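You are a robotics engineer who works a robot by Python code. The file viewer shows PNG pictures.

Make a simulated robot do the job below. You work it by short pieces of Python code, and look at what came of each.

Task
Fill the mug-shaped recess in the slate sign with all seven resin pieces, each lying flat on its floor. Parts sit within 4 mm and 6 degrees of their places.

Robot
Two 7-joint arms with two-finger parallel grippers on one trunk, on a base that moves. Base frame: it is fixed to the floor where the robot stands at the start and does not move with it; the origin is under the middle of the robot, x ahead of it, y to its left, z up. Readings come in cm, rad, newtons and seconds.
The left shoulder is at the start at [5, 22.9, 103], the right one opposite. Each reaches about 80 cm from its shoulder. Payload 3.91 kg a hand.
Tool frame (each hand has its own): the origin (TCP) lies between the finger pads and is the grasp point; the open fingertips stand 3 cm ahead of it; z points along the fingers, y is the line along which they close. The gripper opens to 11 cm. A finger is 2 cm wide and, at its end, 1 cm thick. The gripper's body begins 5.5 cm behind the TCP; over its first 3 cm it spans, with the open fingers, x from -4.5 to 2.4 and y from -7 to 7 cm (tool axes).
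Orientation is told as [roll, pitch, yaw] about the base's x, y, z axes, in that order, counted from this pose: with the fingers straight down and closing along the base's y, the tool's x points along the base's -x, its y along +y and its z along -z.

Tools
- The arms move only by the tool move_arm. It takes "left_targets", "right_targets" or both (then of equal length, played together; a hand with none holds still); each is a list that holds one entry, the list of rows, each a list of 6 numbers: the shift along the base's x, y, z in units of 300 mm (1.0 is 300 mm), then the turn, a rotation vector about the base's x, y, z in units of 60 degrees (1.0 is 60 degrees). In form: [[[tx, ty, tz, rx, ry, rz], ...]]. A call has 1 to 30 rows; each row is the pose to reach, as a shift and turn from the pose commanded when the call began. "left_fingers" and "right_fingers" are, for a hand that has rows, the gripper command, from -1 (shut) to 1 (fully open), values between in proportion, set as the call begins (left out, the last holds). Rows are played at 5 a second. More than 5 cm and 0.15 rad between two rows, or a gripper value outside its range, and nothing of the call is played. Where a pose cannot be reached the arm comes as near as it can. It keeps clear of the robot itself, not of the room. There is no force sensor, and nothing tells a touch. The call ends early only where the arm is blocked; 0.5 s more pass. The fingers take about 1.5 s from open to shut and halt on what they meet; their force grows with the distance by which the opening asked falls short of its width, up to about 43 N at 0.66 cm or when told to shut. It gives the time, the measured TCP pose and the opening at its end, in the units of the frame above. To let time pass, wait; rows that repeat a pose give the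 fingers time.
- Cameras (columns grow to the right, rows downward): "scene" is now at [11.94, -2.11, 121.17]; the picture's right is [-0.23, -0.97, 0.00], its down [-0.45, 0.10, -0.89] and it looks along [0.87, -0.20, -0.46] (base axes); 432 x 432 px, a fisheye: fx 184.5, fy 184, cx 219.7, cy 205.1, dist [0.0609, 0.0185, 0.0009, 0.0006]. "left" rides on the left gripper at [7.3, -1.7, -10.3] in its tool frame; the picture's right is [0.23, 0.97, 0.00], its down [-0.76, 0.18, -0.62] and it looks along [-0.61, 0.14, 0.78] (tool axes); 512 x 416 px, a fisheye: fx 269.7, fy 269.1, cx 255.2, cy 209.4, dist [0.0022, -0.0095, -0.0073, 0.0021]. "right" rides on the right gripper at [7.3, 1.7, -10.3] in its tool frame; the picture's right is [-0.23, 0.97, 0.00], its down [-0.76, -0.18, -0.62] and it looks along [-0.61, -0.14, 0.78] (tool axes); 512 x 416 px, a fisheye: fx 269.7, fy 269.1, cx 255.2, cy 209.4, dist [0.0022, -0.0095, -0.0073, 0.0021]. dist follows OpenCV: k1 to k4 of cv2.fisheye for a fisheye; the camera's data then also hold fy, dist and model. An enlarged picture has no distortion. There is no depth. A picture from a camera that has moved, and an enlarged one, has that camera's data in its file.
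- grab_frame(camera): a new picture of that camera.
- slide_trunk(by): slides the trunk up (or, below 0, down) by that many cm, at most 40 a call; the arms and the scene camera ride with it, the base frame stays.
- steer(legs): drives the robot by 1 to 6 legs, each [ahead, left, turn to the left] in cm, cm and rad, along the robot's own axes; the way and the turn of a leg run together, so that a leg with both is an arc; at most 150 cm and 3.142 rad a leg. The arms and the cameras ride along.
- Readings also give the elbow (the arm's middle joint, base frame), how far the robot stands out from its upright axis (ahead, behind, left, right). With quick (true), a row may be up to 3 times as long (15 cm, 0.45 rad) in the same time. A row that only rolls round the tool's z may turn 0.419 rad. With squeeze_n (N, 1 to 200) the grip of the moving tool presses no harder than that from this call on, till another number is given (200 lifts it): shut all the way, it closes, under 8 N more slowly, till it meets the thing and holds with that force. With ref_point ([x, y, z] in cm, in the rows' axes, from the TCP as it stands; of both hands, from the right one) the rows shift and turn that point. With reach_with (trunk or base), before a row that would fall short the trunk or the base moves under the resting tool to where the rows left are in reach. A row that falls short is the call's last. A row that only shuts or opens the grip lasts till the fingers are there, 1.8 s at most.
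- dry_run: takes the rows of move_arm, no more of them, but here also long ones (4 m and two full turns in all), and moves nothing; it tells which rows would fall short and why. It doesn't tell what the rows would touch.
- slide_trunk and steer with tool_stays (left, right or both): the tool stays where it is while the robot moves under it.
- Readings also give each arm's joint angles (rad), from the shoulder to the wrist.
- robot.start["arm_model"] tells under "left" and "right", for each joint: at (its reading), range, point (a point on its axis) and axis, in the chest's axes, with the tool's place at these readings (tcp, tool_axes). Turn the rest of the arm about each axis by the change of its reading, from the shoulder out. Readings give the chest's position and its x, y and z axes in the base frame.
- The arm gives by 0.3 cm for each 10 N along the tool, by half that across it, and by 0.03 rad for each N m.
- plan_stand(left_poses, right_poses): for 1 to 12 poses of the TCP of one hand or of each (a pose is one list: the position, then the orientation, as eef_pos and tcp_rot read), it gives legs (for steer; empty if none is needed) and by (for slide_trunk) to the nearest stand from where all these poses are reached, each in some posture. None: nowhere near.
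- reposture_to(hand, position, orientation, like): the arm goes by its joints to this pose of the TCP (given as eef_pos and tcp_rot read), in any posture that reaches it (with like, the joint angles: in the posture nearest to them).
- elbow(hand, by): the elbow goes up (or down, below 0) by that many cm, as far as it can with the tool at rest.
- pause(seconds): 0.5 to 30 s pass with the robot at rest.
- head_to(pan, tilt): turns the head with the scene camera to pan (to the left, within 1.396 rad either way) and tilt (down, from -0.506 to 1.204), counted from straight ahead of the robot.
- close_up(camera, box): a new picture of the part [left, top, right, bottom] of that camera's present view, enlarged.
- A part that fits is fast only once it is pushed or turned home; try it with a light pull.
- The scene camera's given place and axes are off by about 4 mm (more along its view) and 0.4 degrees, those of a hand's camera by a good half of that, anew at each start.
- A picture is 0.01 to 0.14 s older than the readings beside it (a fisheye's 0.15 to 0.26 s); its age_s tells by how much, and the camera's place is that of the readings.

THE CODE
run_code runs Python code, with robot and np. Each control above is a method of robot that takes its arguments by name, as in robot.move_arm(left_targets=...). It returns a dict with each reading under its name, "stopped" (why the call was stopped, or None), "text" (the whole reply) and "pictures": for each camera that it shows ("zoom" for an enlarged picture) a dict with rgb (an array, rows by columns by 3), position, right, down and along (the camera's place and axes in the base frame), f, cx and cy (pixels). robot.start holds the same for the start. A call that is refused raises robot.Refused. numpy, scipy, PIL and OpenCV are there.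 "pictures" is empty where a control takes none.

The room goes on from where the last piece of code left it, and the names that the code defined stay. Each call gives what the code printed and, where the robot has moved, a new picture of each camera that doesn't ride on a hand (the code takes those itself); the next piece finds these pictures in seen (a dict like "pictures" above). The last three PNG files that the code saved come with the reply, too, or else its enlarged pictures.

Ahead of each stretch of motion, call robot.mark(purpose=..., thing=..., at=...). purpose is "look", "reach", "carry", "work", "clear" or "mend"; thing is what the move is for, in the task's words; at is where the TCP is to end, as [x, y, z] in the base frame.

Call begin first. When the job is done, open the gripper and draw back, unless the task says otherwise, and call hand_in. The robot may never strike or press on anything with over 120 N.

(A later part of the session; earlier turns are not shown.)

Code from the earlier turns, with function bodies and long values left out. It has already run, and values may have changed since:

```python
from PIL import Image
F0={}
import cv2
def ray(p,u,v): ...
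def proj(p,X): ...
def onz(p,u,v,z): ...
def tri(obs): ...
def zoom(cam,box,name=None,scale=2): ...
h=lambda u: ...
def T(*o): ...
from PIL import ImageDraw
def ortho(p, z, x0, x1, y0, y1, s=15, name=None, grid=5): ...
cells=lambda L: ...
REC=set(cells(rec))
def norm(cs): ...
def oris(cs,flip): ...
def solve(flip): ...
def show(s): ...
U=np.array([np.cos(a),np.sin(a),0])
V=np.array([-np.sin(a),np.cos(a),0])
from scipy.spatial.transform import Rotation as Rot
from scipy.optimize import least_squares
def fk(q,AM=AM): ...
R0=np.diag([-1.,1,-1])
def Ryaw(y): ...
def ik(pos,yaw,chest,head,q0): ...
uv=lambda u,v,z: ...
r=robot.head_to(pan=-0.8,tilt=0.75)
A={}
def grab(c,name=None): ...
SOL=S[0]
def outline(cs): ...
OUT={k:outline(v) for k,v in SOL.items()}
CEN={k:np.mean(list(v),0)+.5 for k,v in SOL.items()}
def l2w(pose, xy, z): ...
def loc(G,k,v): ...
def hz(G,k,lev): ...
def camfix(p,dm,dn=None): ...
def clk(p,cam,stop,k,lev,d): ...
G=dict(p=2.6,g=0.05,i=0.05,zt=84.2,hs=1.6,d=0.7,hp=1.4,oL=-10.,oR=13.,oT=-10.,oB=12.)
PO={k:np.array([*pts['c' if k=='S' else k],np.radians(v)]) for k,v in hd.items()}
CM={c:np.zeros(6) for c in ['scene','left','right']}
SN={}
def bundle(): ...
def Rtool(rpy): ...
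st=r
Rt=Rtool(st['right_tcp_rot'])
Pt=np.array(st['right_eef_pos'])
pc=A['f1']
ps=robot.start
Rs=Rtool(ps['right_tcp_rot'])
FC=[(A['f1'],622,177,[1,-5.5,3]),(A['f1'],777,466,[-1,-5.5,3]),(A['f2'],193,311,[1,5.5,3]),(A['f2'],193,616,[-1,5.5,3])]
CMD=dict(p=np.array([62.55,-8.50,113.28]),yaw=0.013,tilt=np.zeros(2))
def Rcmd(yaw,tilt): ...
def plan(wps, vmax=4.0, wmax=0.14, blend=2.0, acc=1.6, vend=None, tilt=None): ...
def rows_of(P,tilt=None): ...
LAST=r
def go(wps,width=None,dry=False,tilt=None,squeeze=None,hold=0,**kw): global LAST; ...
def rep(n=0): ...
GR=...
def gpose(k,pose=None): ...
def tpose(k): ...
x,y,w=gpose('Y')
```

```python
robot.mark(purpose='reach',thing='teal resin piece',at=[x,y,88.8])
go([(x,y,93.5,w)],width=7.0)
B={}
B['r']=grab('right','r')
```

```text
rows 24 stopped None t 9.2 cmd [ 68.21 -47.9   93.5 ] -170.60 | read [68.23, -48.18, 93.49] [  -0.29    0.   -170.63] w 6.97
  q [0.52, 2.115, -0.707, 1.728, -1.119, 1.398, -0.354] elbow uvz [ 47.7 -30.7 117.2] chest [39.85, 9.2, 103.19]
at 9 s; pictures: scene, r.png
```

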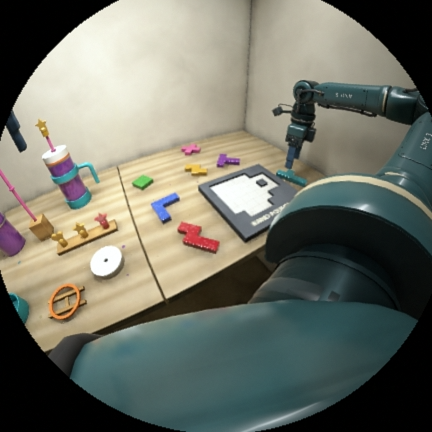

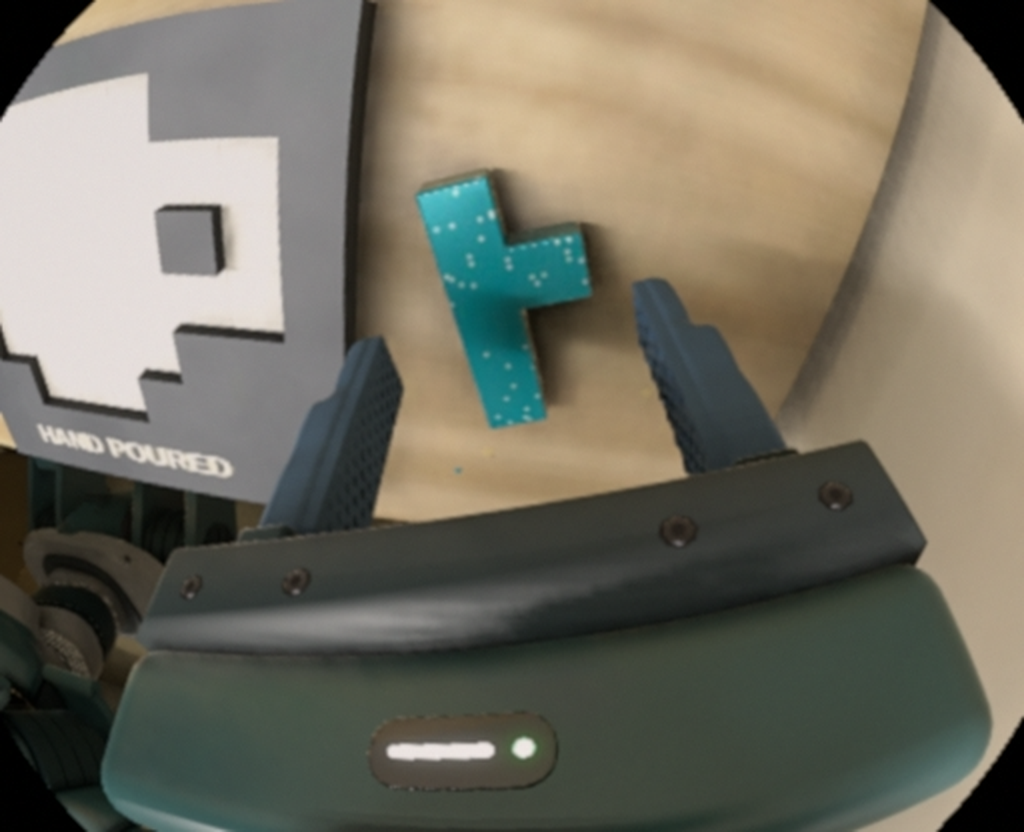

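```python
from scipy.ndimage import gaussian_filter1d, map_coordinates
CR0=np.array([[-0.2272,0.9738,-0.0005],[-0.7612,-0.178,-0.6236],[-0.6074,-0.1412,0.7817]]).T
u_,_,vt=np.linalg.svd(CR0);CR0=u_@vt
PAR={'mount':np.array([7.3,1.7,-10.25,0,0,0.])}
for k,v in G.items(): PAR[k]=np.array([v])
for k in PO: PAR['P'+k]=np.r_[PO[k][:2],0,0,0,PO[k][2]]   # x,y,dz,tiltx,tilty,heading
STOPS={}
def toolT(P,s): t=P['T'+s];return t[:3],Rcmd(t[5],t[3:5]).as_matrix()@R0
def camT(P,s):
    tp,tR=toolT(P,s);m=P['mount'];return tp+tR@m[:3],tR@CR0@Rot.from_rotvec(m[3:]).as_matrix()
def objT(P,k,s):
    # local axes: x=col, y=-row (so up in the sign), z up ; origin at the centroid, table level
    S_=STOPS[s];key=S_['pose'][k];o=P[key]
    R=Rcmd(o[5]-np.pi/2,o[3:5]).as_matrix();t=np.array([o[0],o[1],o[2]])
    if key[0]=='H':   # held: given in the hand's upright frame
        T_=P['T'+s];Rh=Rcmd(T_[5],T_[3:5]).as_matrix();return T_[:3]+Rh@t,Rh@R
    t=t+[0,0,P['zt'][0]]
    if key[0]=='I':   # inserted: given in the sign's frame
        ts,Rs=objT(P,'S',s);c=(CEN[k]-CEN['S'])*P['p'][0]
        return ts+Rs@np.array([c[0]+o[0],-c[1]+o[1],P['hs'][0]-P['d'][0]+o[2]]),Rs@Rcmd(o[5],o[3:5]).as_matrix()
    return t,R
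def Gof(P): return {k:P[k][0] for k in G}
def lpt(g,k,v,lev):
    xy=loc(g,k,v);return np.array([xy[0],-xy[1],hz(g,k,lev)-g['zt']])
def edges(k):
    loops=[[v for v,_ in L] for L in OUT[k]]
    E=[(a_,b,lev) for L in loops for a_,b in zip(L,L[1:]+L[:1]) for lev in (('t','f') if k=='S' else ('t',))]
    if k=='S':
        L=['TL','TR','BR','BL'];E+=[(a_,b,'t') for a_,b in zip(L,L[1:]+L[:1])]
    else: E+=[(a_,b,'b') for L in loops for a_,b in zip(L,L[1:]+L[:1])]
    return E
def boxes(P,s):
    g=Gof(P);Bx=[];p=g['p']
    for k in STOPS[s]['pose']:
        t,R=objT(P,k,s)
        if k=='S':
            Bx.append((t,R,np.array([g['oL'],-g['oB'],0]),np.array([g['oR'],-g['oT'],g['hs']-g['d']])))
            cs={(c,r) for c in range(-1,8) for r in range(-1,8)}-REC;ins=g['g'];z0=0;z1=g['hs']
        else: cs=SOL[k];ins=g['i'];z0=0;z1=g['hp']
        for c,r in cs:
            lo=(np.array([c,r])-CEN[k])*p+ins;hi=lo+p-2*ins
            for dc,dr in[(1,0),(0,1)]:
                hi2=hi+np.array([dc,dr])*(2.5*ins if (c+dc,r+dr) in cs else 0);lo2=lo
                if k=='S': lo2=np.maximum(lo,[g['oL'],g['oT']]);hi2=np.minimum(hi2,[g['oR'],g['oB']])
                Bx.append((t,R,np.array([lo2[0],-hi2[1],z0]),np.array([hi2[0],-lo2[1],z1])))
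    tp,tR=toolT(P,s);w=STOPS[s]['w']/2
    for sg in(1,-1):
        for y1,z1 in[(1.25,3.15),(1.9,0.6)]:
            ys=sorted([sg*(w-.15),sg*(w+y1)]);Bx.append((tp,tR,np.array([-1.2,ys[0],-6]),np.array([1.15,ys[1],z1])))
    Bx.append((tp,tR,np.array([-4.5,-7.6,-9]),np.array([2.5,7.6,-5.2])))
    return Bx
def visible(X,o,Bx):
    vis=np.ones(len(X),bool)
    for t,R,lo,hi in Bx:
        ol=R.T@(o-t);d=(X-o)@R;d=np.where(np.abs(d)<1e-9,1e-9,d)
        t1=(lo+.01-ol)/d;t2=(hi-.01-ol)/d
        tn=np.minimum(t1,t2).max(1);tf=np.maximum(t1,t2).min(1)
        vis&=~((tn<tf)&(tn<0.999)&(tf>0))
    return vis
def pin(pic,cp,cR,X):
    c=(X-cp)@cR;return np.stack([pic['f']*c[...,0]/c[...,2]+pic['cx'],pic['f']*c[...,1]/c[...,2]+pic['cy']],-1),c[...,2]
def measure(s,objs,win=0.15,seg=0.45,levels='tf'):
    P=PAR;g=Gof(P);cp,cR=camT(P,s);Bx=boxes(P,s);M=[]
    for k in objs:
        t,R=objT(P,k,s)
        for a_,b,lev in edges(k):
            if lev not in levels: continue
            A_=t+R@lpt(g,k,a_,lev);B_=t+R@lpt(g,k,b,lev);Ln=np.linalg.norm(B_-A_)
            n=max(1,int((Ln-.5)/seg));fr=(0.25+(np.arange(n)+.5)*(Ln-.5)/n)/Ln;dv=(B_-A_)/Ln
            X=A_+fr[:,None]*(B_-A_);ok=visible(X-dv*.25,cp,Bx)&visible(X+dv*.25,cp,Bx)
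            olev={'t':'f' if k=='S' and not isinstance(a_,str) else 'b'}.get(lev,'t')
            Xo=X+R[:,2]*(hz(g,k,olev)-hz(g,k,lev));oko=visible(Xo,cp,Bx)
            for f_,X_,Xo_,o1,o2 in zip(fr,X,Xo,ok,oko):
                if not o1: continue
                best=None
                for j,pic in enumerate(STOPS[s]['pics']):
                    e,dz=pin(pic,cp,cR,np.array([X_-dv*seg/2,X_+dv*seg/2,Xo_]));H_,W_=pic['rgb'].shape[:2]
                    if dz.min()>1 and e[:2].min()>8 and e[:2,0].max()<W_-8 and e[:2,1].max()<H_-8 and (best is None or pic['f']>best[1]['f']): best=(j,pic,e,dz[0])
                if best is None: continue
                j,pic,e,dz=best;tv=e[1]-e[0];tv/=np.linalg.norm(tv);nv=np.array([-tv[1],tv[0]]);c=e[:2].mean(0)
                w=max(win*pic['f']/dz,2.5);do=(e[2]-c)@nv
                if o2 and abs(do)<4: continue
                off=np.arange(-w-5,w+5.01,.25);al=np.linspace(0,1,9)[:,None]*(e[1]-e[0])+e[0]
                Q=al[:,None,:]+off[None,:,None]*nv
                im=pic.setdefault('fl',pic['rgb'].astype(np.float32))
                pr=np.median(cv2.remap(im,Q[...,0].astype(np.float32),Q[...,1].astype(np.float32),cv2.INTER_LINEAR,borderMode=cv2.BORDER_REPLICATE),0)
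                gm=np.linalg.norm(gaussian_filter1d(pr,3,axis=0,order=1),axis=1)*4
                sc=gm*np.exp(-.5*(off/w)**2)*(np.abs(off)<=w)
                if o2: sc=sc*(off*np.sign(do)<abs(do)*.55)
                pk=np.r_[False,(gm[1:-1]>gm[:-2])&(gm[1:-1]>=gm[2:]),False];sc=sc*pk
                i=sc.argmax()
                if sc[i]<=0 or gm[i]<4: continue
                o_=off[i]+.25*.5*(gm[i-1]-gm[i+1])/(gm[i-1]-2*gm[i]+gm[i+1])
                M.append((k,a_,b,lev,f_,j,c+o_*nv,nv,pic['f']/dz))
    STOPS[s]['M']=M;grp={}
    for m in M: grp.setdefault(m[0],[]).append(m)
    STOPS[s]['grp']={}
    for k,ms in grp.items():
        vs=list({(m[1],m[3]) for m in ms}|{(m[2],m[3]) for m in ms});pics=STOPS[s]['pics']
        STOPS[s]['grp'][k]=dict(vs=vs,ia=np.array([vs.index((m[1],m[3])) for m in ms]),ib=np.array([vs.index((m[2],m[3])) for m in ms]),fr=np.array([m[4] for m in ms])[:,None],
          f=np.array([pics[m[5]]['f'] for m in ms])[:,None],c=np.array([[pics[m[5]]['cx'],pics[m[5]]['cy']] for m in ms]),pt=np.array([m[6] for m in ms]),nv=np.array([m[7] for m in ms]),sc=np.array([m[8] for m in ms]))
def eres(P,s):
    g=Gof(P);cp,cR=camT(P,s);out={}
    for k,d in STOPS[s]['grp'].items():
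        t,R=objT(P,k,s);Vv=np.array([lpt(g,k,v,l) for v,l in d['vs']])
        X=t+(Vv[d['ia']]*(1-d['fr'])+Vv[d['ib']]*d['fr'])@R.T;c=(X-cp)@cR
        out[k]=((d['f']*c[:,:2]/c[:,2:]+d['c']-d['pt'])*d['nv']).sum(1)/d['sc']
    return out
PRI={}
def fit(stops,free,extra=None,sig=0.02,quiet=False):
    sz=[len(PAR[k]) for k in free];ix=np.r_[0,np.cumsum(sz)]
    def un(x):
        P=dict(PAR);P.update({k:x[a_:b] for k,a_,b in zip(free,ix[:-1],ix[1:])});return P
    def f(x):
        P=un(x);res=[]
        for s in stops:
            for e in eres(P,s).values():
                e=e/sig;res.append(np.sign(e)*np.sqrt(np.log1p(e*e)))
        for k in free:
            if k in PRI: res.append((P[k]-PRI[k][0])/PRI[k][1])
        if extra: res.append(extra(P))
        return np.concatenate(res)
    r_=least_squares(f,np.concatenate([PAR[k] for k in free]),x_scale='jac',max_nfev=40)
    PAR.update({k:v.copy() for k,v in un(r_.x).items()})
    if not quiet:
        for s in stops: print(s,{k:(len(e),round(float(np.median(np.abs(e)))*10,2)) for k,e in eres(PAR,s).items()},'(n, median mm)')
CUR={k:'P'+k for k in PO}
def newstop(s,boxes_):
    pics=[zoom('right',b) for b in boxes_]
    rd=np.array(LAST['right_eef_pos']);rr=np.array(LAST['right_tcp_rot']);yw=rr[2]+2*np.pi*np.round((CMD['yaw']-rr[2])/(2*np.pi))
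    tl=(Rot.from_euler('xyz',rr)*Rot.from_euler('z',-yw)).as_rotvec()[:2]
    STOPS[s]=dict(pics=pics,w=LAST['right_grip_width'],pose=dict(CUR),cmd=np.r_[CMD['p'],CMD['tilt'],CMD['yaw']],read=np.r_[rd,tl,yw])
    PAR['T'+s]=np.r_[rd,tl,yw];PRI['T'+s]=(PAR['T'+s].copy(),np.r_[[.08]*3,[.0012]*3])
def overlay(s,js,objs,pre='v'):
    P=PAR;g=Gof(P);cp,cR=camT(P,s);Bx=boxes(P,s)
    for j in js:
        pic=STOPS[s]['pics'][j];H_,W_=pic['rgb'].shape[:2];I=Image.fromarray(pic['rgb']).resize((2*W_,2*H_),Image.LANCZOS);d=ImageDraw.Draw(I)
        for k in objs:
            t,R=objT(P,k,s)
            for a_,b,lev in edges(k):
                A_=t+R@lpt(g,k,a_,lev);B_=t+R@lpt(g,k,b,lev);X=A_+np.linspace(0,1,int(np.linalg.norm(B_-A_)/.15))[:,None]*(B_-A_)
                X=X[visible(X,cp,Bx)]
                if len(X):
                    e,dz=pin(pic,cp,cR,X)
                    for u,v in e[dz>1]*2+.5: d.rectangle([u-.5,v-.5,u+.5,v+.5],fill=(255,0,255) if lev=='t' else (0,120,255))
        for m in STOPS[s].get('M',[]):
            if m[5]==j: u,v=m[6]*2+.5;d.ellipse([u-2,v-2,u+2,v+2],outline=(0,255,0))
        tp,tR=toolT(P,s);w=STOPS[s]['w']/2
        for sg in(1,-1):
            e,_=pin(pic,cp,cR,tp+np.array([[1,sg*w,1],[1,sg*w,3],[-1,sg*w,3],[-1,sg*w,1]])@tR.T);d.line([tuple(q) for q in e*2+.5],fill=(255,255,0))
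        I.save(f'{pre}{j}.png')
newstop('Yh',[[185,75,335,225],[60,50,190,190],[10,130,150,260],[0,20,100,130]])
measure('Yh',['S','Y'],win=.3)
overlay('Yh',[0,1,2],['S','Y'])
```

```text
at 9 s; pictures: v0.png, v1.png, v2.png
```

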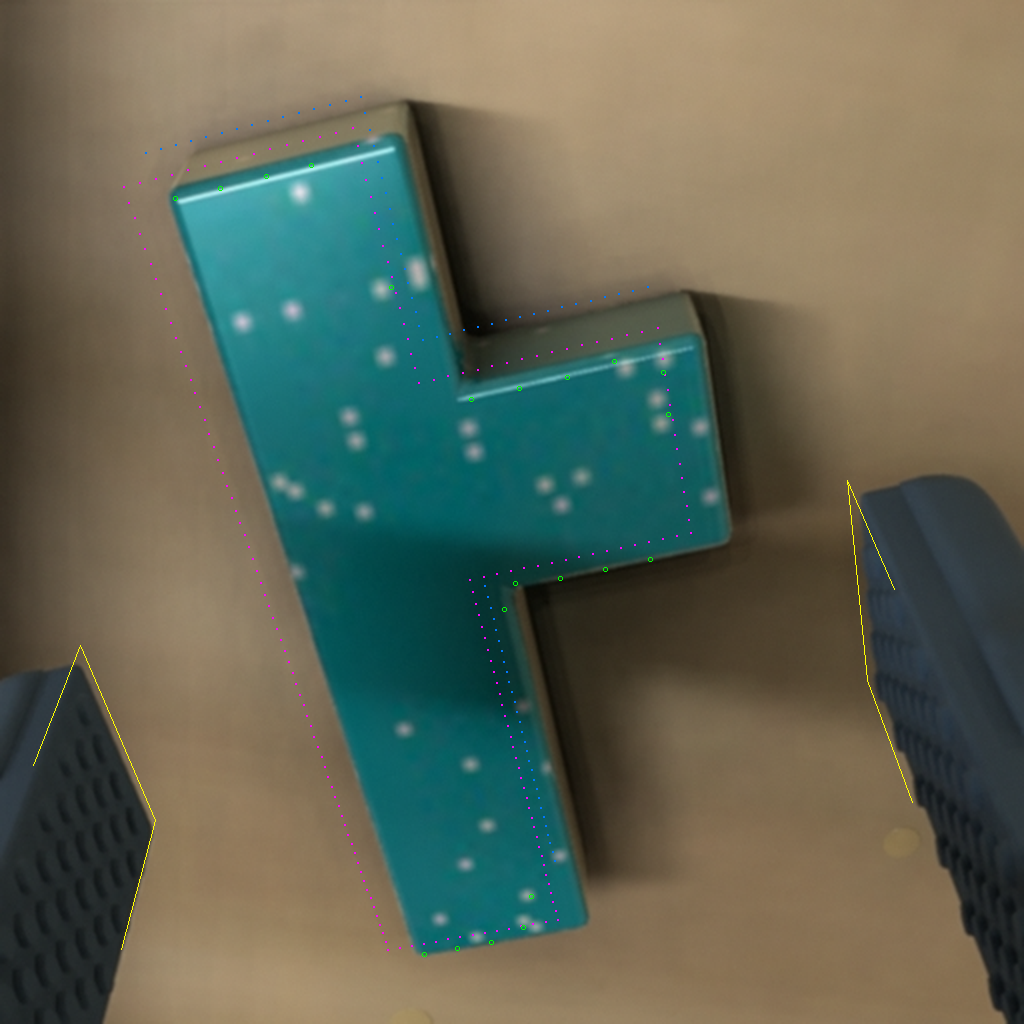

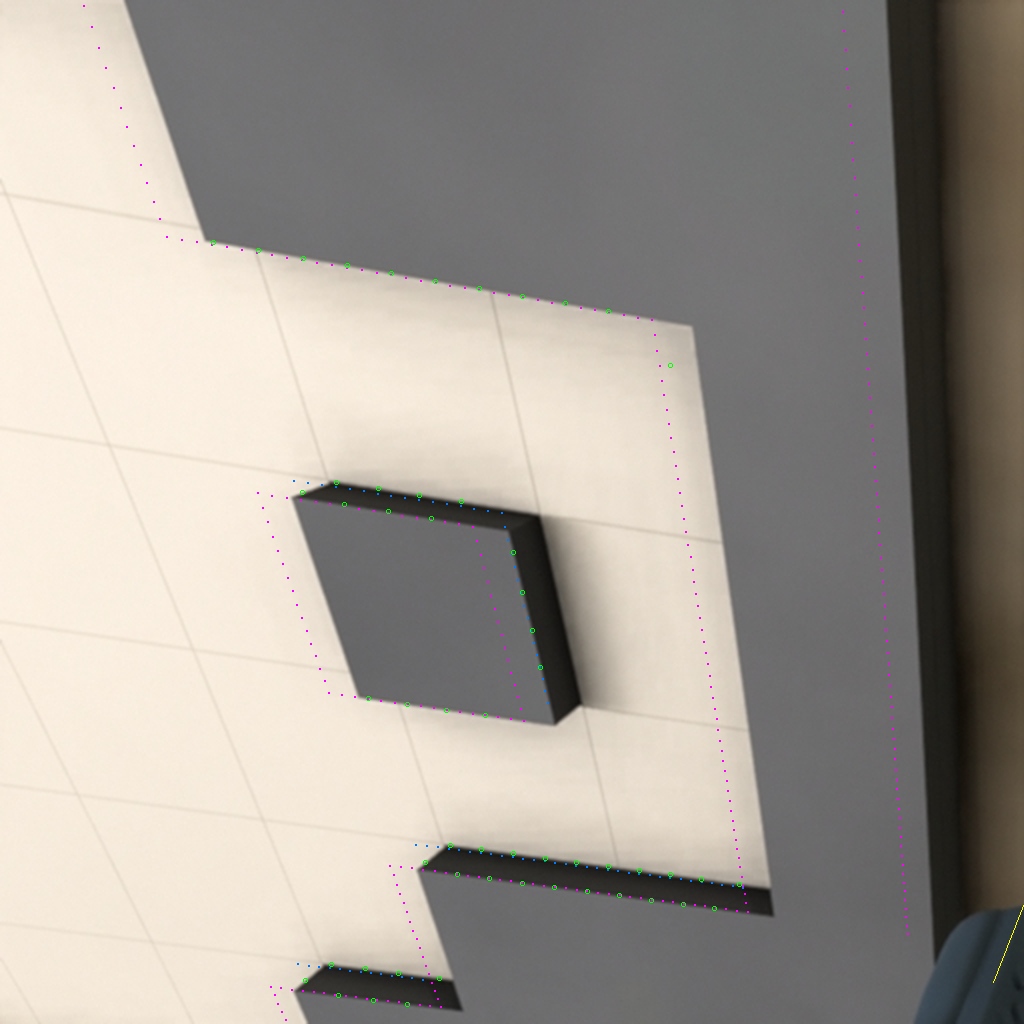

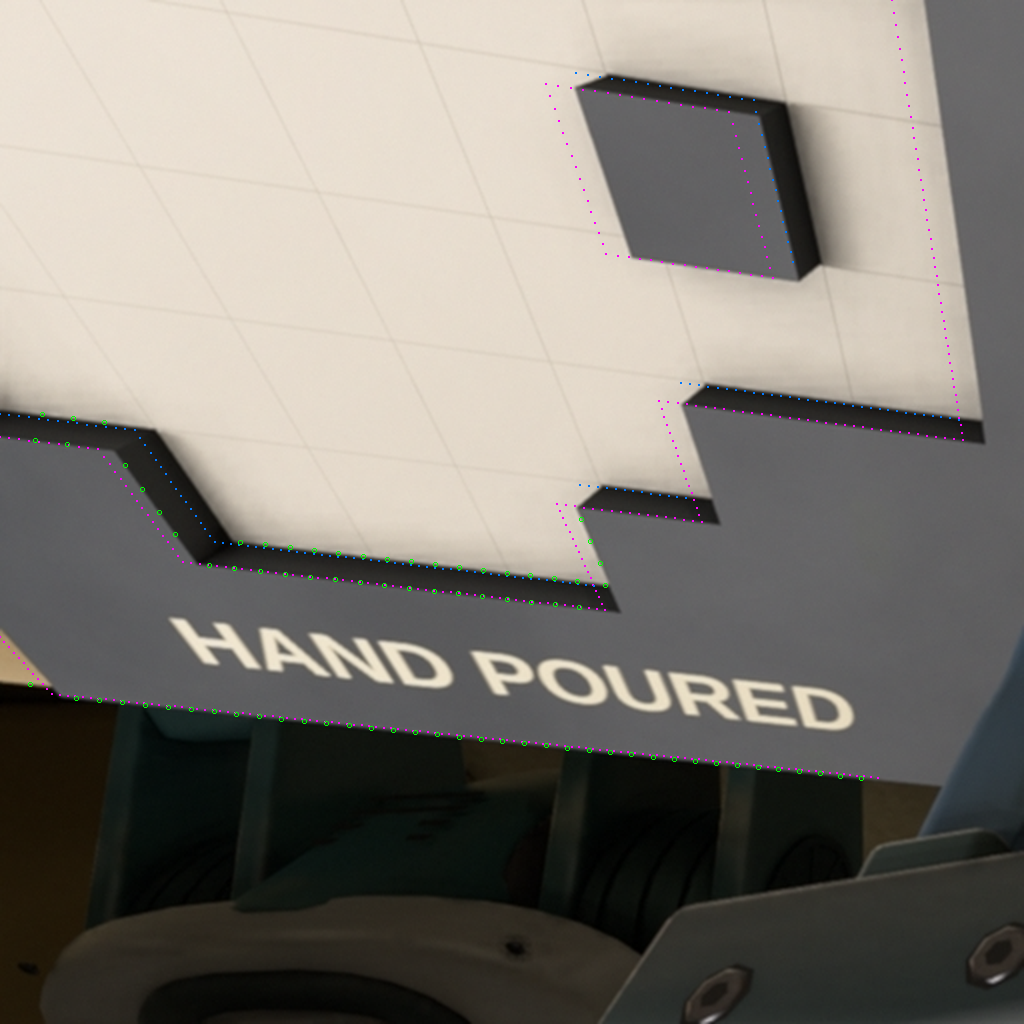

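```python
import inspect
_measure_src=None
def measure(s,objs,win=0.15,seg=0.45,levels='tf'):
    P=PAR;g=Gof(P);cp,cR=camT(P,s);Bx=boxes(P,s);M=[]
    for k in objs:
        t,R=objT(P,k,s)
        for a_,b,lev in edges(k):
            if lev not in levels: continue
            A_=t+R@lpt(g,k,a_,lev);B_=t+R@lpt(g,k,b,lev);Ln=np.linalg.norm(B_-A_)
            n=max(1,int((Ln-.5)/seg));fr=(0.25+(np.arange(n)+.5)*(Ln-.5)/n)/Ln;dv=(B_-A_)/Ln
            X=A_+fr[:,None]*(B_-A_);ok=visible(X-dv*.25,cp,Bx)&visible(X+dv*.25,cp,Bx)
            olev={'t':'f' if k=='S' and not isinstance(a_,str) else 'b'}.get(lev,'t')
            Xo=X+R[:,2]*(hz(g,k,olev)-hz(g,k,lev));oko=visible(Xo,cp,Bx)
            for f_,X_,Xo_,o1,o2 in zip(fr,X,Xo,ok,oko):
                if not o1: continue
                best=None
                for j,pic in enumerate(STOPS[s]['pics']):
                    e,dz=pin(pic,cp,cR,np.array([X_-dv*seg/2,X_+dv*seg/2,Xo_]));H_,W_=pic['rgb'].shape[:2]
                    if dz.min()>1 and e[:2].min()>8 and e[:2,0].max()<W_-8 and e[:2,1].max()<H_-8 and (best is None or pic['f']>best[1]['f']): best=(j,pic,e,dz[0])
                if best is None: continue
                j,pic,e,dz=best;tv=e[1]-e[0];tv/=np.linalg.norm(tv);nv=np.array([-tv[1],tv[0]]);c=e[:2].mean(0)
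                w=max(win*pic['f']/dz,2.5);do=(e[2]-c)@nv
                if o2 and abs(do)<4 and win<.3: continue
                off=np.arange(-w-5,w+5.01,.25);al=np.linspace(0,1,9)[:,None]*(e[1]-e[0])+e[0]
                Q=al[:,None,:]+off[None,:,None]*nv
                if 'fl' not in pic: pic['fl']=pic['rgb'].astype(np.float32)
                pr=np.median(cv2.remap(pic['fl'],Q[...,0].astype(np.float32),Q[...,1].astype(np.float32),cv2.INTER_LINEAR,borderMode=cv2.BORDER_REPLICATE),0)
                if k!='S': pr=pr-0.9*pr.mean(1,keepdims=True)
                gm=np.linalg.norm(gaussian_filter1d(pr,3,axis=0,order=1),axis=1)*4
                sc=gm*np.exp(-.5*(off/w)**2)*(np.abs(off)<=w)
                if o2 and win<.3: sc=sc*(off*np.sign(do)<abs(do)*.55)
                pk=np.r_[False,(gm[1:-1]>gm[:-2])&(gm[1:-1]>=gm[2:]),False];sc=sc*pk
                i=sc.argmax()
                if sc[i]<=0 or gm[i]<3: continue
                o_=off[i]+.25*.5*(gm[i-1]-gm[i+1])/(gm[i-1]-2*gm[i]+gm[i+1])
                M.append((k,a_,b,lev,f_,j,c+o_*nv,nv,pic['f']/dz))
    STOPS[s]['M']=M;grp={}
    for m in M: grp.setdefault(m[0],[]).append(m)
    STOPS[s]['grp']={}
    for k,ms in grp.items():
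        vs=list({(m[1],m[3]) for m in ms}|{(m[2],m[3]) for m in ms});pics=STOPS[s]['pics']
        STOPS[s]['grp'][k]=dict(vs=vs,ia=np.array([vs.index((m[1],m[3])) for m in ms]),ib=np.array([vs.index((m[2],m[3])) for m in ms]),fr=np.array([m[4] for m in ms])[:,None],
          f=np.array([pics[m[5]]['f'] for m in ms])[:,None],c=np.array([[pics[m[5]]['cx'],pics[m[5]]['cy']] for m in ms]),pt=np.array([m[6] for m in ms]),nv=np.array([m[7] for m in ms]),sc=np.array([m[8] for m in ms]))
PAR['mount']=np.array([7.39,1.67,-10.2,0,0,0.]);PRI['mount']=(np.array([7.3,1.7,-10.3,0,0,0.]),np.r_[[.18]*3,[.003]*3])
def fingers(P):
    m=P['mount'];cR=CR0@Rot.from_rotvec(m[3:]).as_matrix();res=[]
    for p,a_,b_,X in FC:
        e,_=pin(p,m[:3],cR,np.array([X[0]*.95,X[1]*(5.52/5.5),3.]));res+=list((e-[h(a_),h(b_)])/3.)
    return np.array(res)
STOPS['A']=dict(pics=[A['r1'],A['r2'],A['f1']],w=11,pose=dict(CUR),cmd=np.array([62.55,-8.5,113.28,0,0,.013]),read=np.array([62.6,-8.47,113.27,0,0.001,.013]))
PAR['TA']=STOPS['A']['read'].copy();PRI['TA']=(PAR['TA'].copy(),np.r_[[.08]*3,[.0012]*3])
for k in PO: PRI['P'+k]=(PAR['P'+k].copy(),np.array([1,1,1e-4,1e-5,1e-5,.1]))
for k in G: PRI[k]=(PAR[k].copy(),np.array([dict(p=.01,zt=.2,hs=.03,hp=.04).get(k,.1)]))
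PAR['TYh'][1]+=.4
for win,sig in[(.4,.1),(.2,.04),(.1,.02)]:
    measure('Yh',['S','Y'],win=win,levels='t' if win>.3 else 'tf');measure('A',['S','Y','N','V'],win=win*1.3,levels='t' if win>.3 else 'tf')
    fit(['Yh','A'],['TYh','TA','PS','PY','PN','PV','mount','zt']+([] if win>.3 else['p','g','i','d','hp','oL','oR','oT','oB']),extra=fingers,sig=sig)
np.set_printoptions(suppress=True,precision=4,linewidth=160)
for k in PAR: print(k,PAR[k], (PAR[k]-PRI[k][0]) if k[0]=='T' else '')
print(fingers(PAR))
overlay('Yh',[0,1,3],['S','Y'])
```

```text
Yh {'S': (239, 0.11), 'Y': (55, 0.16)} (n, median mm)
A {'S': (285, 0.12), 'Y': (55, 0.32), 'N': (54, 0.17), 'V': (58, 0.29)} (n, median mm)
Yh {'S': (297, 0.04), 'Y': (55, 0.03)} (n, median mm)
A {'S': (333, 0.06), 'Y': (49, 0.13), 'N': (54, 0.09), 'V': (48, 0.1)} (n, median mm)
Yh {'S': (300, 0.03), 'Y': (55, 0.03)} (n, median mm)
A {'S': (334, 0.04), 'Y': (49, 0.17), 'N': (55, 0.08), 'V': (48, 0.09)} (n, median mm)
mount [  7.3879   1.6448 -10.1716  -0.0005   0.0004   0.0037] 
p [2.6026] 
g [0.0185] 
i [0.0794] 
zt [84.9677] 
hs [1.9753] 
d [0.7756] 
hp [1.2872] 
oL [-10.2189] 
oR [12.8204] 
oT [-9.8145] 
oB [12.2268] 
PS [ 71.4972 -29.6767   0.       0.       0.      -0.2186] 
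PN [ 70.1797 -10.2793  -0.       0.       0.       0.4735] 
PV [ 83.9077 -10.5749   0.      -0.      -0.       1.4449] 
PZ [ 91.6568 -27.7197   0.       0.       0.      -0.7961] 
PT [ 88.8703 -39.2441   0.       0.       0.       0.6394] 
PX [105.3314 -36.0779   0.       0.       0.      -0.9987] 
PO [ 98.7909 -11.3733   0.       0.       0.       0.2812] 
PY [ 67.0265 -47.5469  -0.      -0.      -0.       0.1609] 
TYh [ 68.255  -48.0448  93.5099   0.0046  -0.0002  -2.9733] [ 0.025   0.1352  0.0199 -0.0004 -0.001   0.0047]
TA [ 62.5749  -8.6015 113.2683  -0.0004  -0.0001   0.0079] [-0.0251 -0.1315 -0.0017 -0.0004 -0.0011 -0.0051]
[ 0.6326  0.2055  0.2152 -0.5584  0.2764 -0.1141  0.1657  0.314 ]
at 9 s; pictures: v0.png, v1.png, v3.png
```

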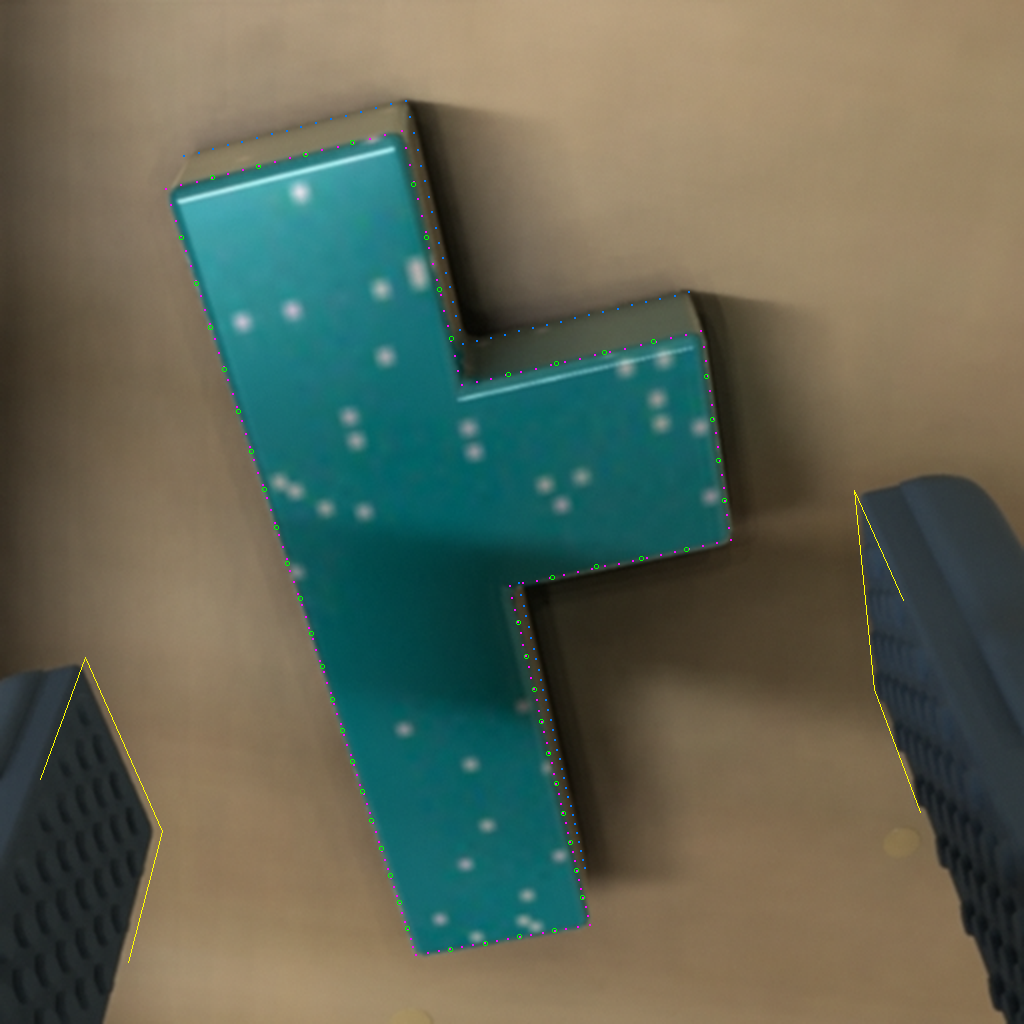

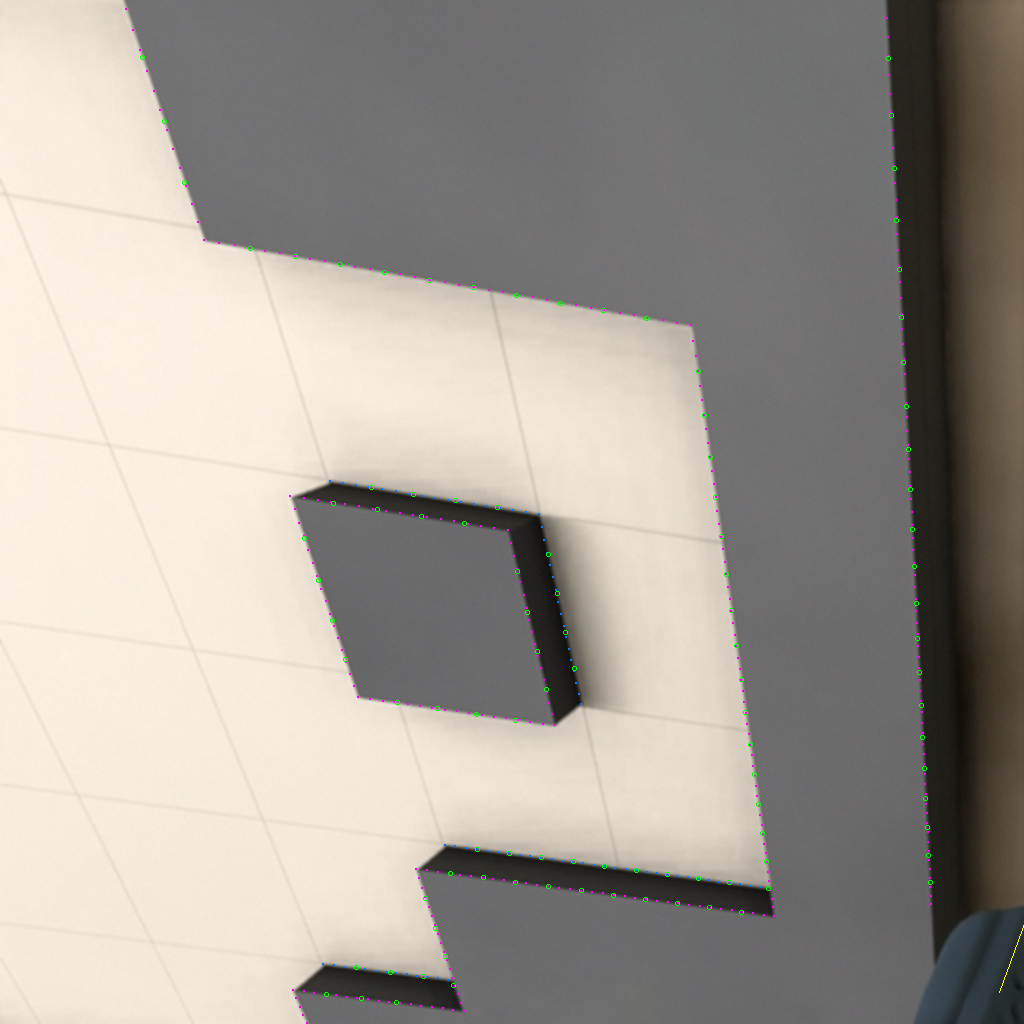

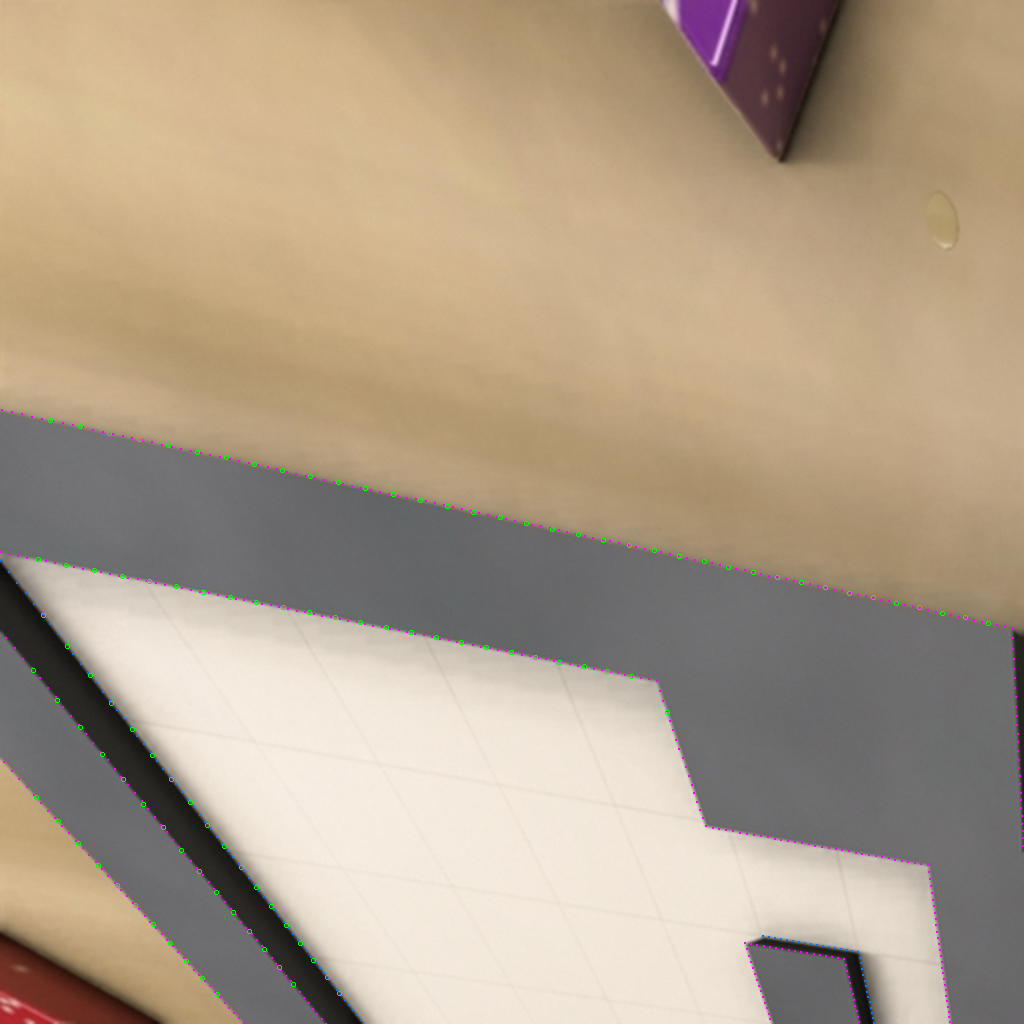

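```python
def sync():
    for k in G: G[k]=PAR[k][0]
    for k in PO: PO[k]=PAR['P'+k][[0,1,5]]
sync()
def want(s,x,y,z,w):
    e=STOPS[s]['cmd']-PAR['T'+s];return (x+e[0],y+e[1],z+e[2],w+e[5])
def grip(width,squeeze=None,n=1):
    global LAST
    a_={} if squeeze is None else dict(squeeze_n=squeeze)
    LAST=robot.move_arm(right_targets=[[[0.]*6]*n],right_fingers=float(np.clip(width/5.5-1,-1,1)),**a_);rep(n)
x,y,w=gpose('Y');tg=want('Yh',x,y,G['zt']+3.7,w);print(tg)
go([tg],vmax=2.5,acc=1.0)
grip(0,squeeze=20)
newstop('Yg',[[180,80,360,300],[40,60,190,220],[0,130,130,270]])
Image.fromarray(STOPS['Yg']['pics'][0]['rgb']).resize((1024,1024),Image.LANCZOS).save('a.png')
```

```text
(np.float64(68.13720790060927), np.float64(-48.00614303341762), np.float64(88.65779428782481), np.float64(-2.9849343551553438))
rows 5 stopped None t 10.6 cmd [ 68.14 -48.01  88.66] -171.02 | read [68.19, -47.96, 88.63] [  -0.17   -0.06 -170.8 ] w 6.97
  q [0.515, 2.077, -0.813, 1.772, -1.171, 1.272, -0.325] elbow uvz [ 48.  -31.6 115.7] chest [39.85, 9.21, 103.19]
rows 1 stopped None t 12.4 cmd [ 68.14 -48.01  88.66] -171.02 | read [68.19, -47.97, 88.62] [  -0.17   -0.06 -170.91] w 5.03
  q [0.515, 2.077, -0.813, 1.772, -1.171, 1.272, -0.325] elbow uvz [ 48.3 -31.4 115.8] chest [39.85, 9.21, 103.19]
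at 12 s; pictures: scene, a.png
```

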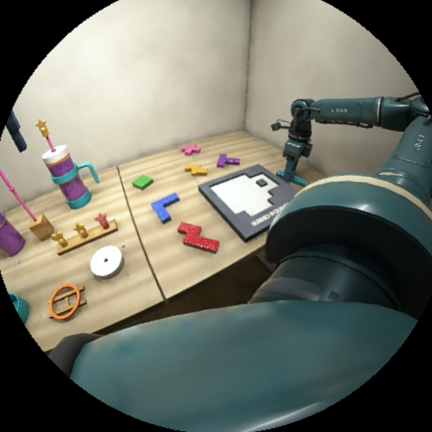

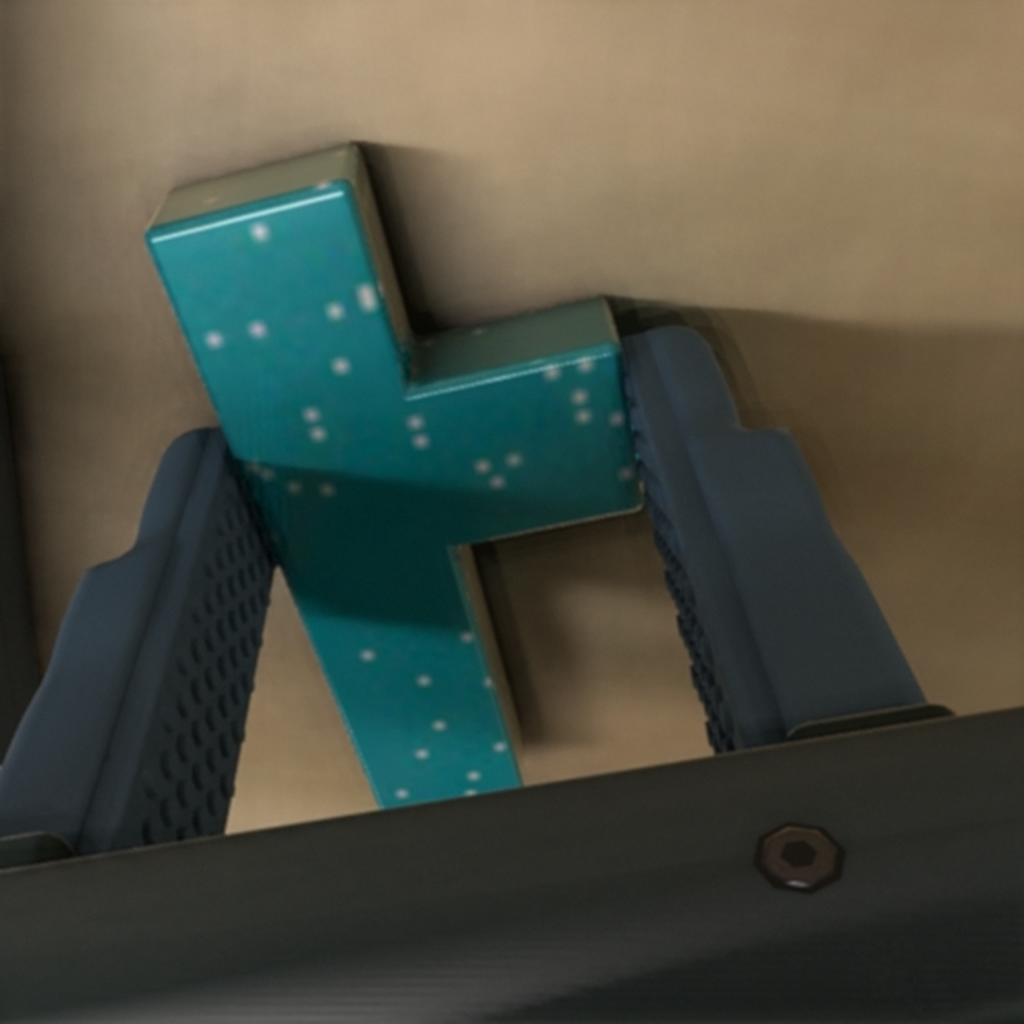

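```python
def solve_stop(s,objs,free,wins=((.35,.1),(.18,.04),(.1,.02)),extra=None):
    for j,(win,sig) in enumerate(wins):
        measure(s,objs,win=win,levels='t' if win>.3 else 'tf');fit([s],free,sig=sig,quiet=j<len(wins)-1,extra=extra)
    print('true-cmd',PAR['T'+s]-STOPS[s]['cmd'],'true-read',PAR['T'+s]-STOPS[s]['read'])
def grasped(s,k,objs=()):
    PAR['Q'+k]=PAR['P'+k].copy();PRI['Q'+k]=(PAR['P'+k].copy(),np.array([.3,.3,1e-4,1e-5,1e-5,.03]));STOPS[s]['pose'][k]='Q'+k
    solve_stop(s,[*objs,k],['T'+s,'Q'+k])
    t,R=objT(PAR,k,s);T_=PAR['T'+s];Rh=Rcmd(T_[5],T_[3:5]).as_matrix()
    Rl=Rot.from_matrix(Rh.T@R);yw=Rl.as_euler('xyz')[2];tl=(Rl*Rot.from_euler('z',-yw)).as_rotvec()[:2]
    PAR['H'+k]=np.r_[Rh.T@(t-T_[:3]),tl,yw+np.pi/2];PRI['H'+k]=(PAR['H'+k].copy(),np.array([.05,.05,.02,.004,.004,.01]))
    CUR[k]='H'+k;print('moved by',PAR['Q'+k]-PAR['P'+k],'held',PAR['H'+k],'tip above bottom',-PAR['H'+k][2]-3)
def hand_for(k,zb,off=(0,0,0)):
    # true hand pose that puts the held piece k over its place with its bottom at zb; off: right, up (cm), turn in the sign's frame
    H_=PAR['H'+k];tp=tpose(k);c=l2w(tp,[off[0],-off[1]],0);yw=tp[2]+off[2]-H_[5]
    yw+=2*np.pi*np.round((tp[2]+np.radians(GR[k][1])-yw)/(2*np.pi))
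    o=Rot.from_euler('z',yw).apply(H_[:3]);return c[0]-o[0],c[1]-o[1],zb-o[2],yw
grasped('Yg','Y',['S'])
overlay('Yg',[0],['S','Y'])
ZT=G['zt']+G['hs'];ZF=ZT-G['d'];print(ZT,ZF)
tg=hand_for('Y',ZT+.6);print(tg)
path=[(*CMD['p'][:2],93.5,CMD['yaw']),(tg[0],tg[1],93.5,tg[3]),tg]
go(path,dry=True,vmax=3.5,acc=1.3,vend=.8)
```

```text
Yg {'S': (157, 0.04), 'Y': (34, 0.02)} (n, median mm)
true-cmd [ 0.0411 -0.2172 -0.0768  0.0024  0.0008 -0.0023] true-read [-0.0117 -0.2533 -0.039  -0.0004 -0.0007 -0.0042]
moved by [ 0.0292 -0.0259  0.     -0.     -0.      0.0015] held [ 1.0078 -0.8064 -3.6157  0.0025  0.0004  3.1496] tip above bottom 0.6157064265392584
86.94299703132901 86.16741918601473
(np.float64(73.85017702522751), np.float64(-24.901839955848498), np.float64(91.15870345786827), np.float64(-3.3682068429276777))
12 every row is in reach
at 12 s; pictures: scene, v0.png
```

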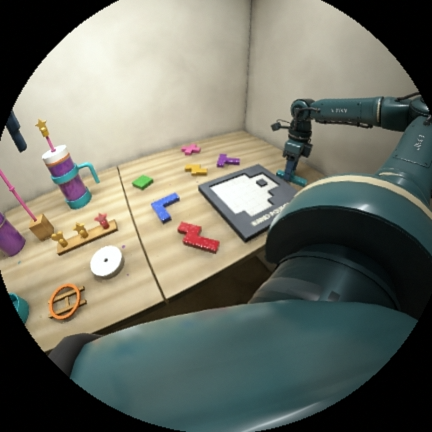

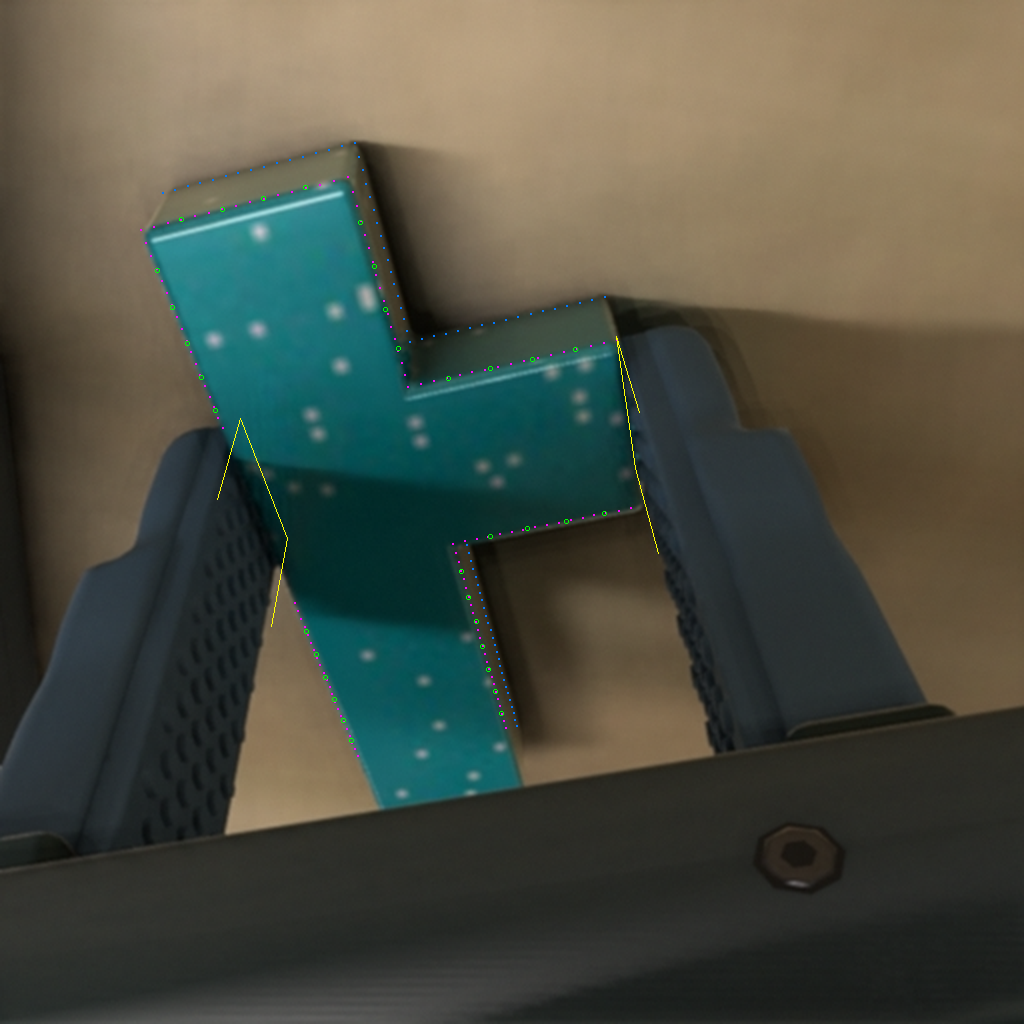

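```python
tg=hand_for('Y',ZT+.4);tg=(tg[0],tg[1]+.1,tg[2],tg[3])
robot.mark(purpose='carry',thing='teal resin piece',at=list(hand_for('Y',ZF+.2)[:3]))
go([(*CMD['p'][:2],93.5,CMD['yaw']),(tg[0],tg[1],93.5,tg[3]),tg],vmax=3.5,acc=1.3,vend=.7)
BX=[[180,80,360,300],[100,10,280,170],[260,10,440,190],[330,90,500,260],[40,100,200,280]]
newstop('Yp',BX);grab('right','r')
solve_stop('Yp',['S','Y'],['TYp','HY'])
print(PAR['HY']-PRI['HY'][0])
def gaps(s,k):
    # pose of piece k against its place in the sign
    t,R=objT(PAR,k,s);ts,Rs=objT(PAR,'S',s);c=(CEN[k]-CEN['S'])*G['p'];l=Rs.T@(t-ts)-[c[0],-c[1],G['hs']-G['d']]
    rv=Rot.from_matrix(Rs.T@R).as_rotvec();print(k,'right/up/above floor mm',(l*10).round(2),'tilt,turn deg',np.degrees(rv).round(2));return l,rv
gaps('Yp','Y');overlay('Yp',[0,3],['S','Y'])
```

```text
rows 13 stopped None t 15.4 cmd [ 73.85 -24.8   90.96] -192.98 | read [73.81, -24.91, 90.95] [ -0.06  -0.06 167.07] w 5.04
  q [-0.108, 2.199, 0.044, 2.189, -1.077, 1.161, 0.799] elbow uvz [ 57.3 -26.7 121. ] chest [39.86, 9.21, 103.19]
Yp {'S': (217, 0.08), 'Y': (34, 0.07)} (n, median mm)
true-cmd [ 0.0329 -0.2312  0.0916  0.0012  0.0001  0.0004] true-read [ 0.0731 -0.1231  0.1003 -0.     -0.0007 -0.0006]
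[ 0.001  -0.0011 -0.0072  0.0019  0.0001 -0.0023]
Y right/up/above floor mm [ 1.16  0.58 12.61] tilt,turn deg [ 0.01 -0.19 -0.11]
at 15 s; pictures: scene, r.png, v0.png, v3.png
```

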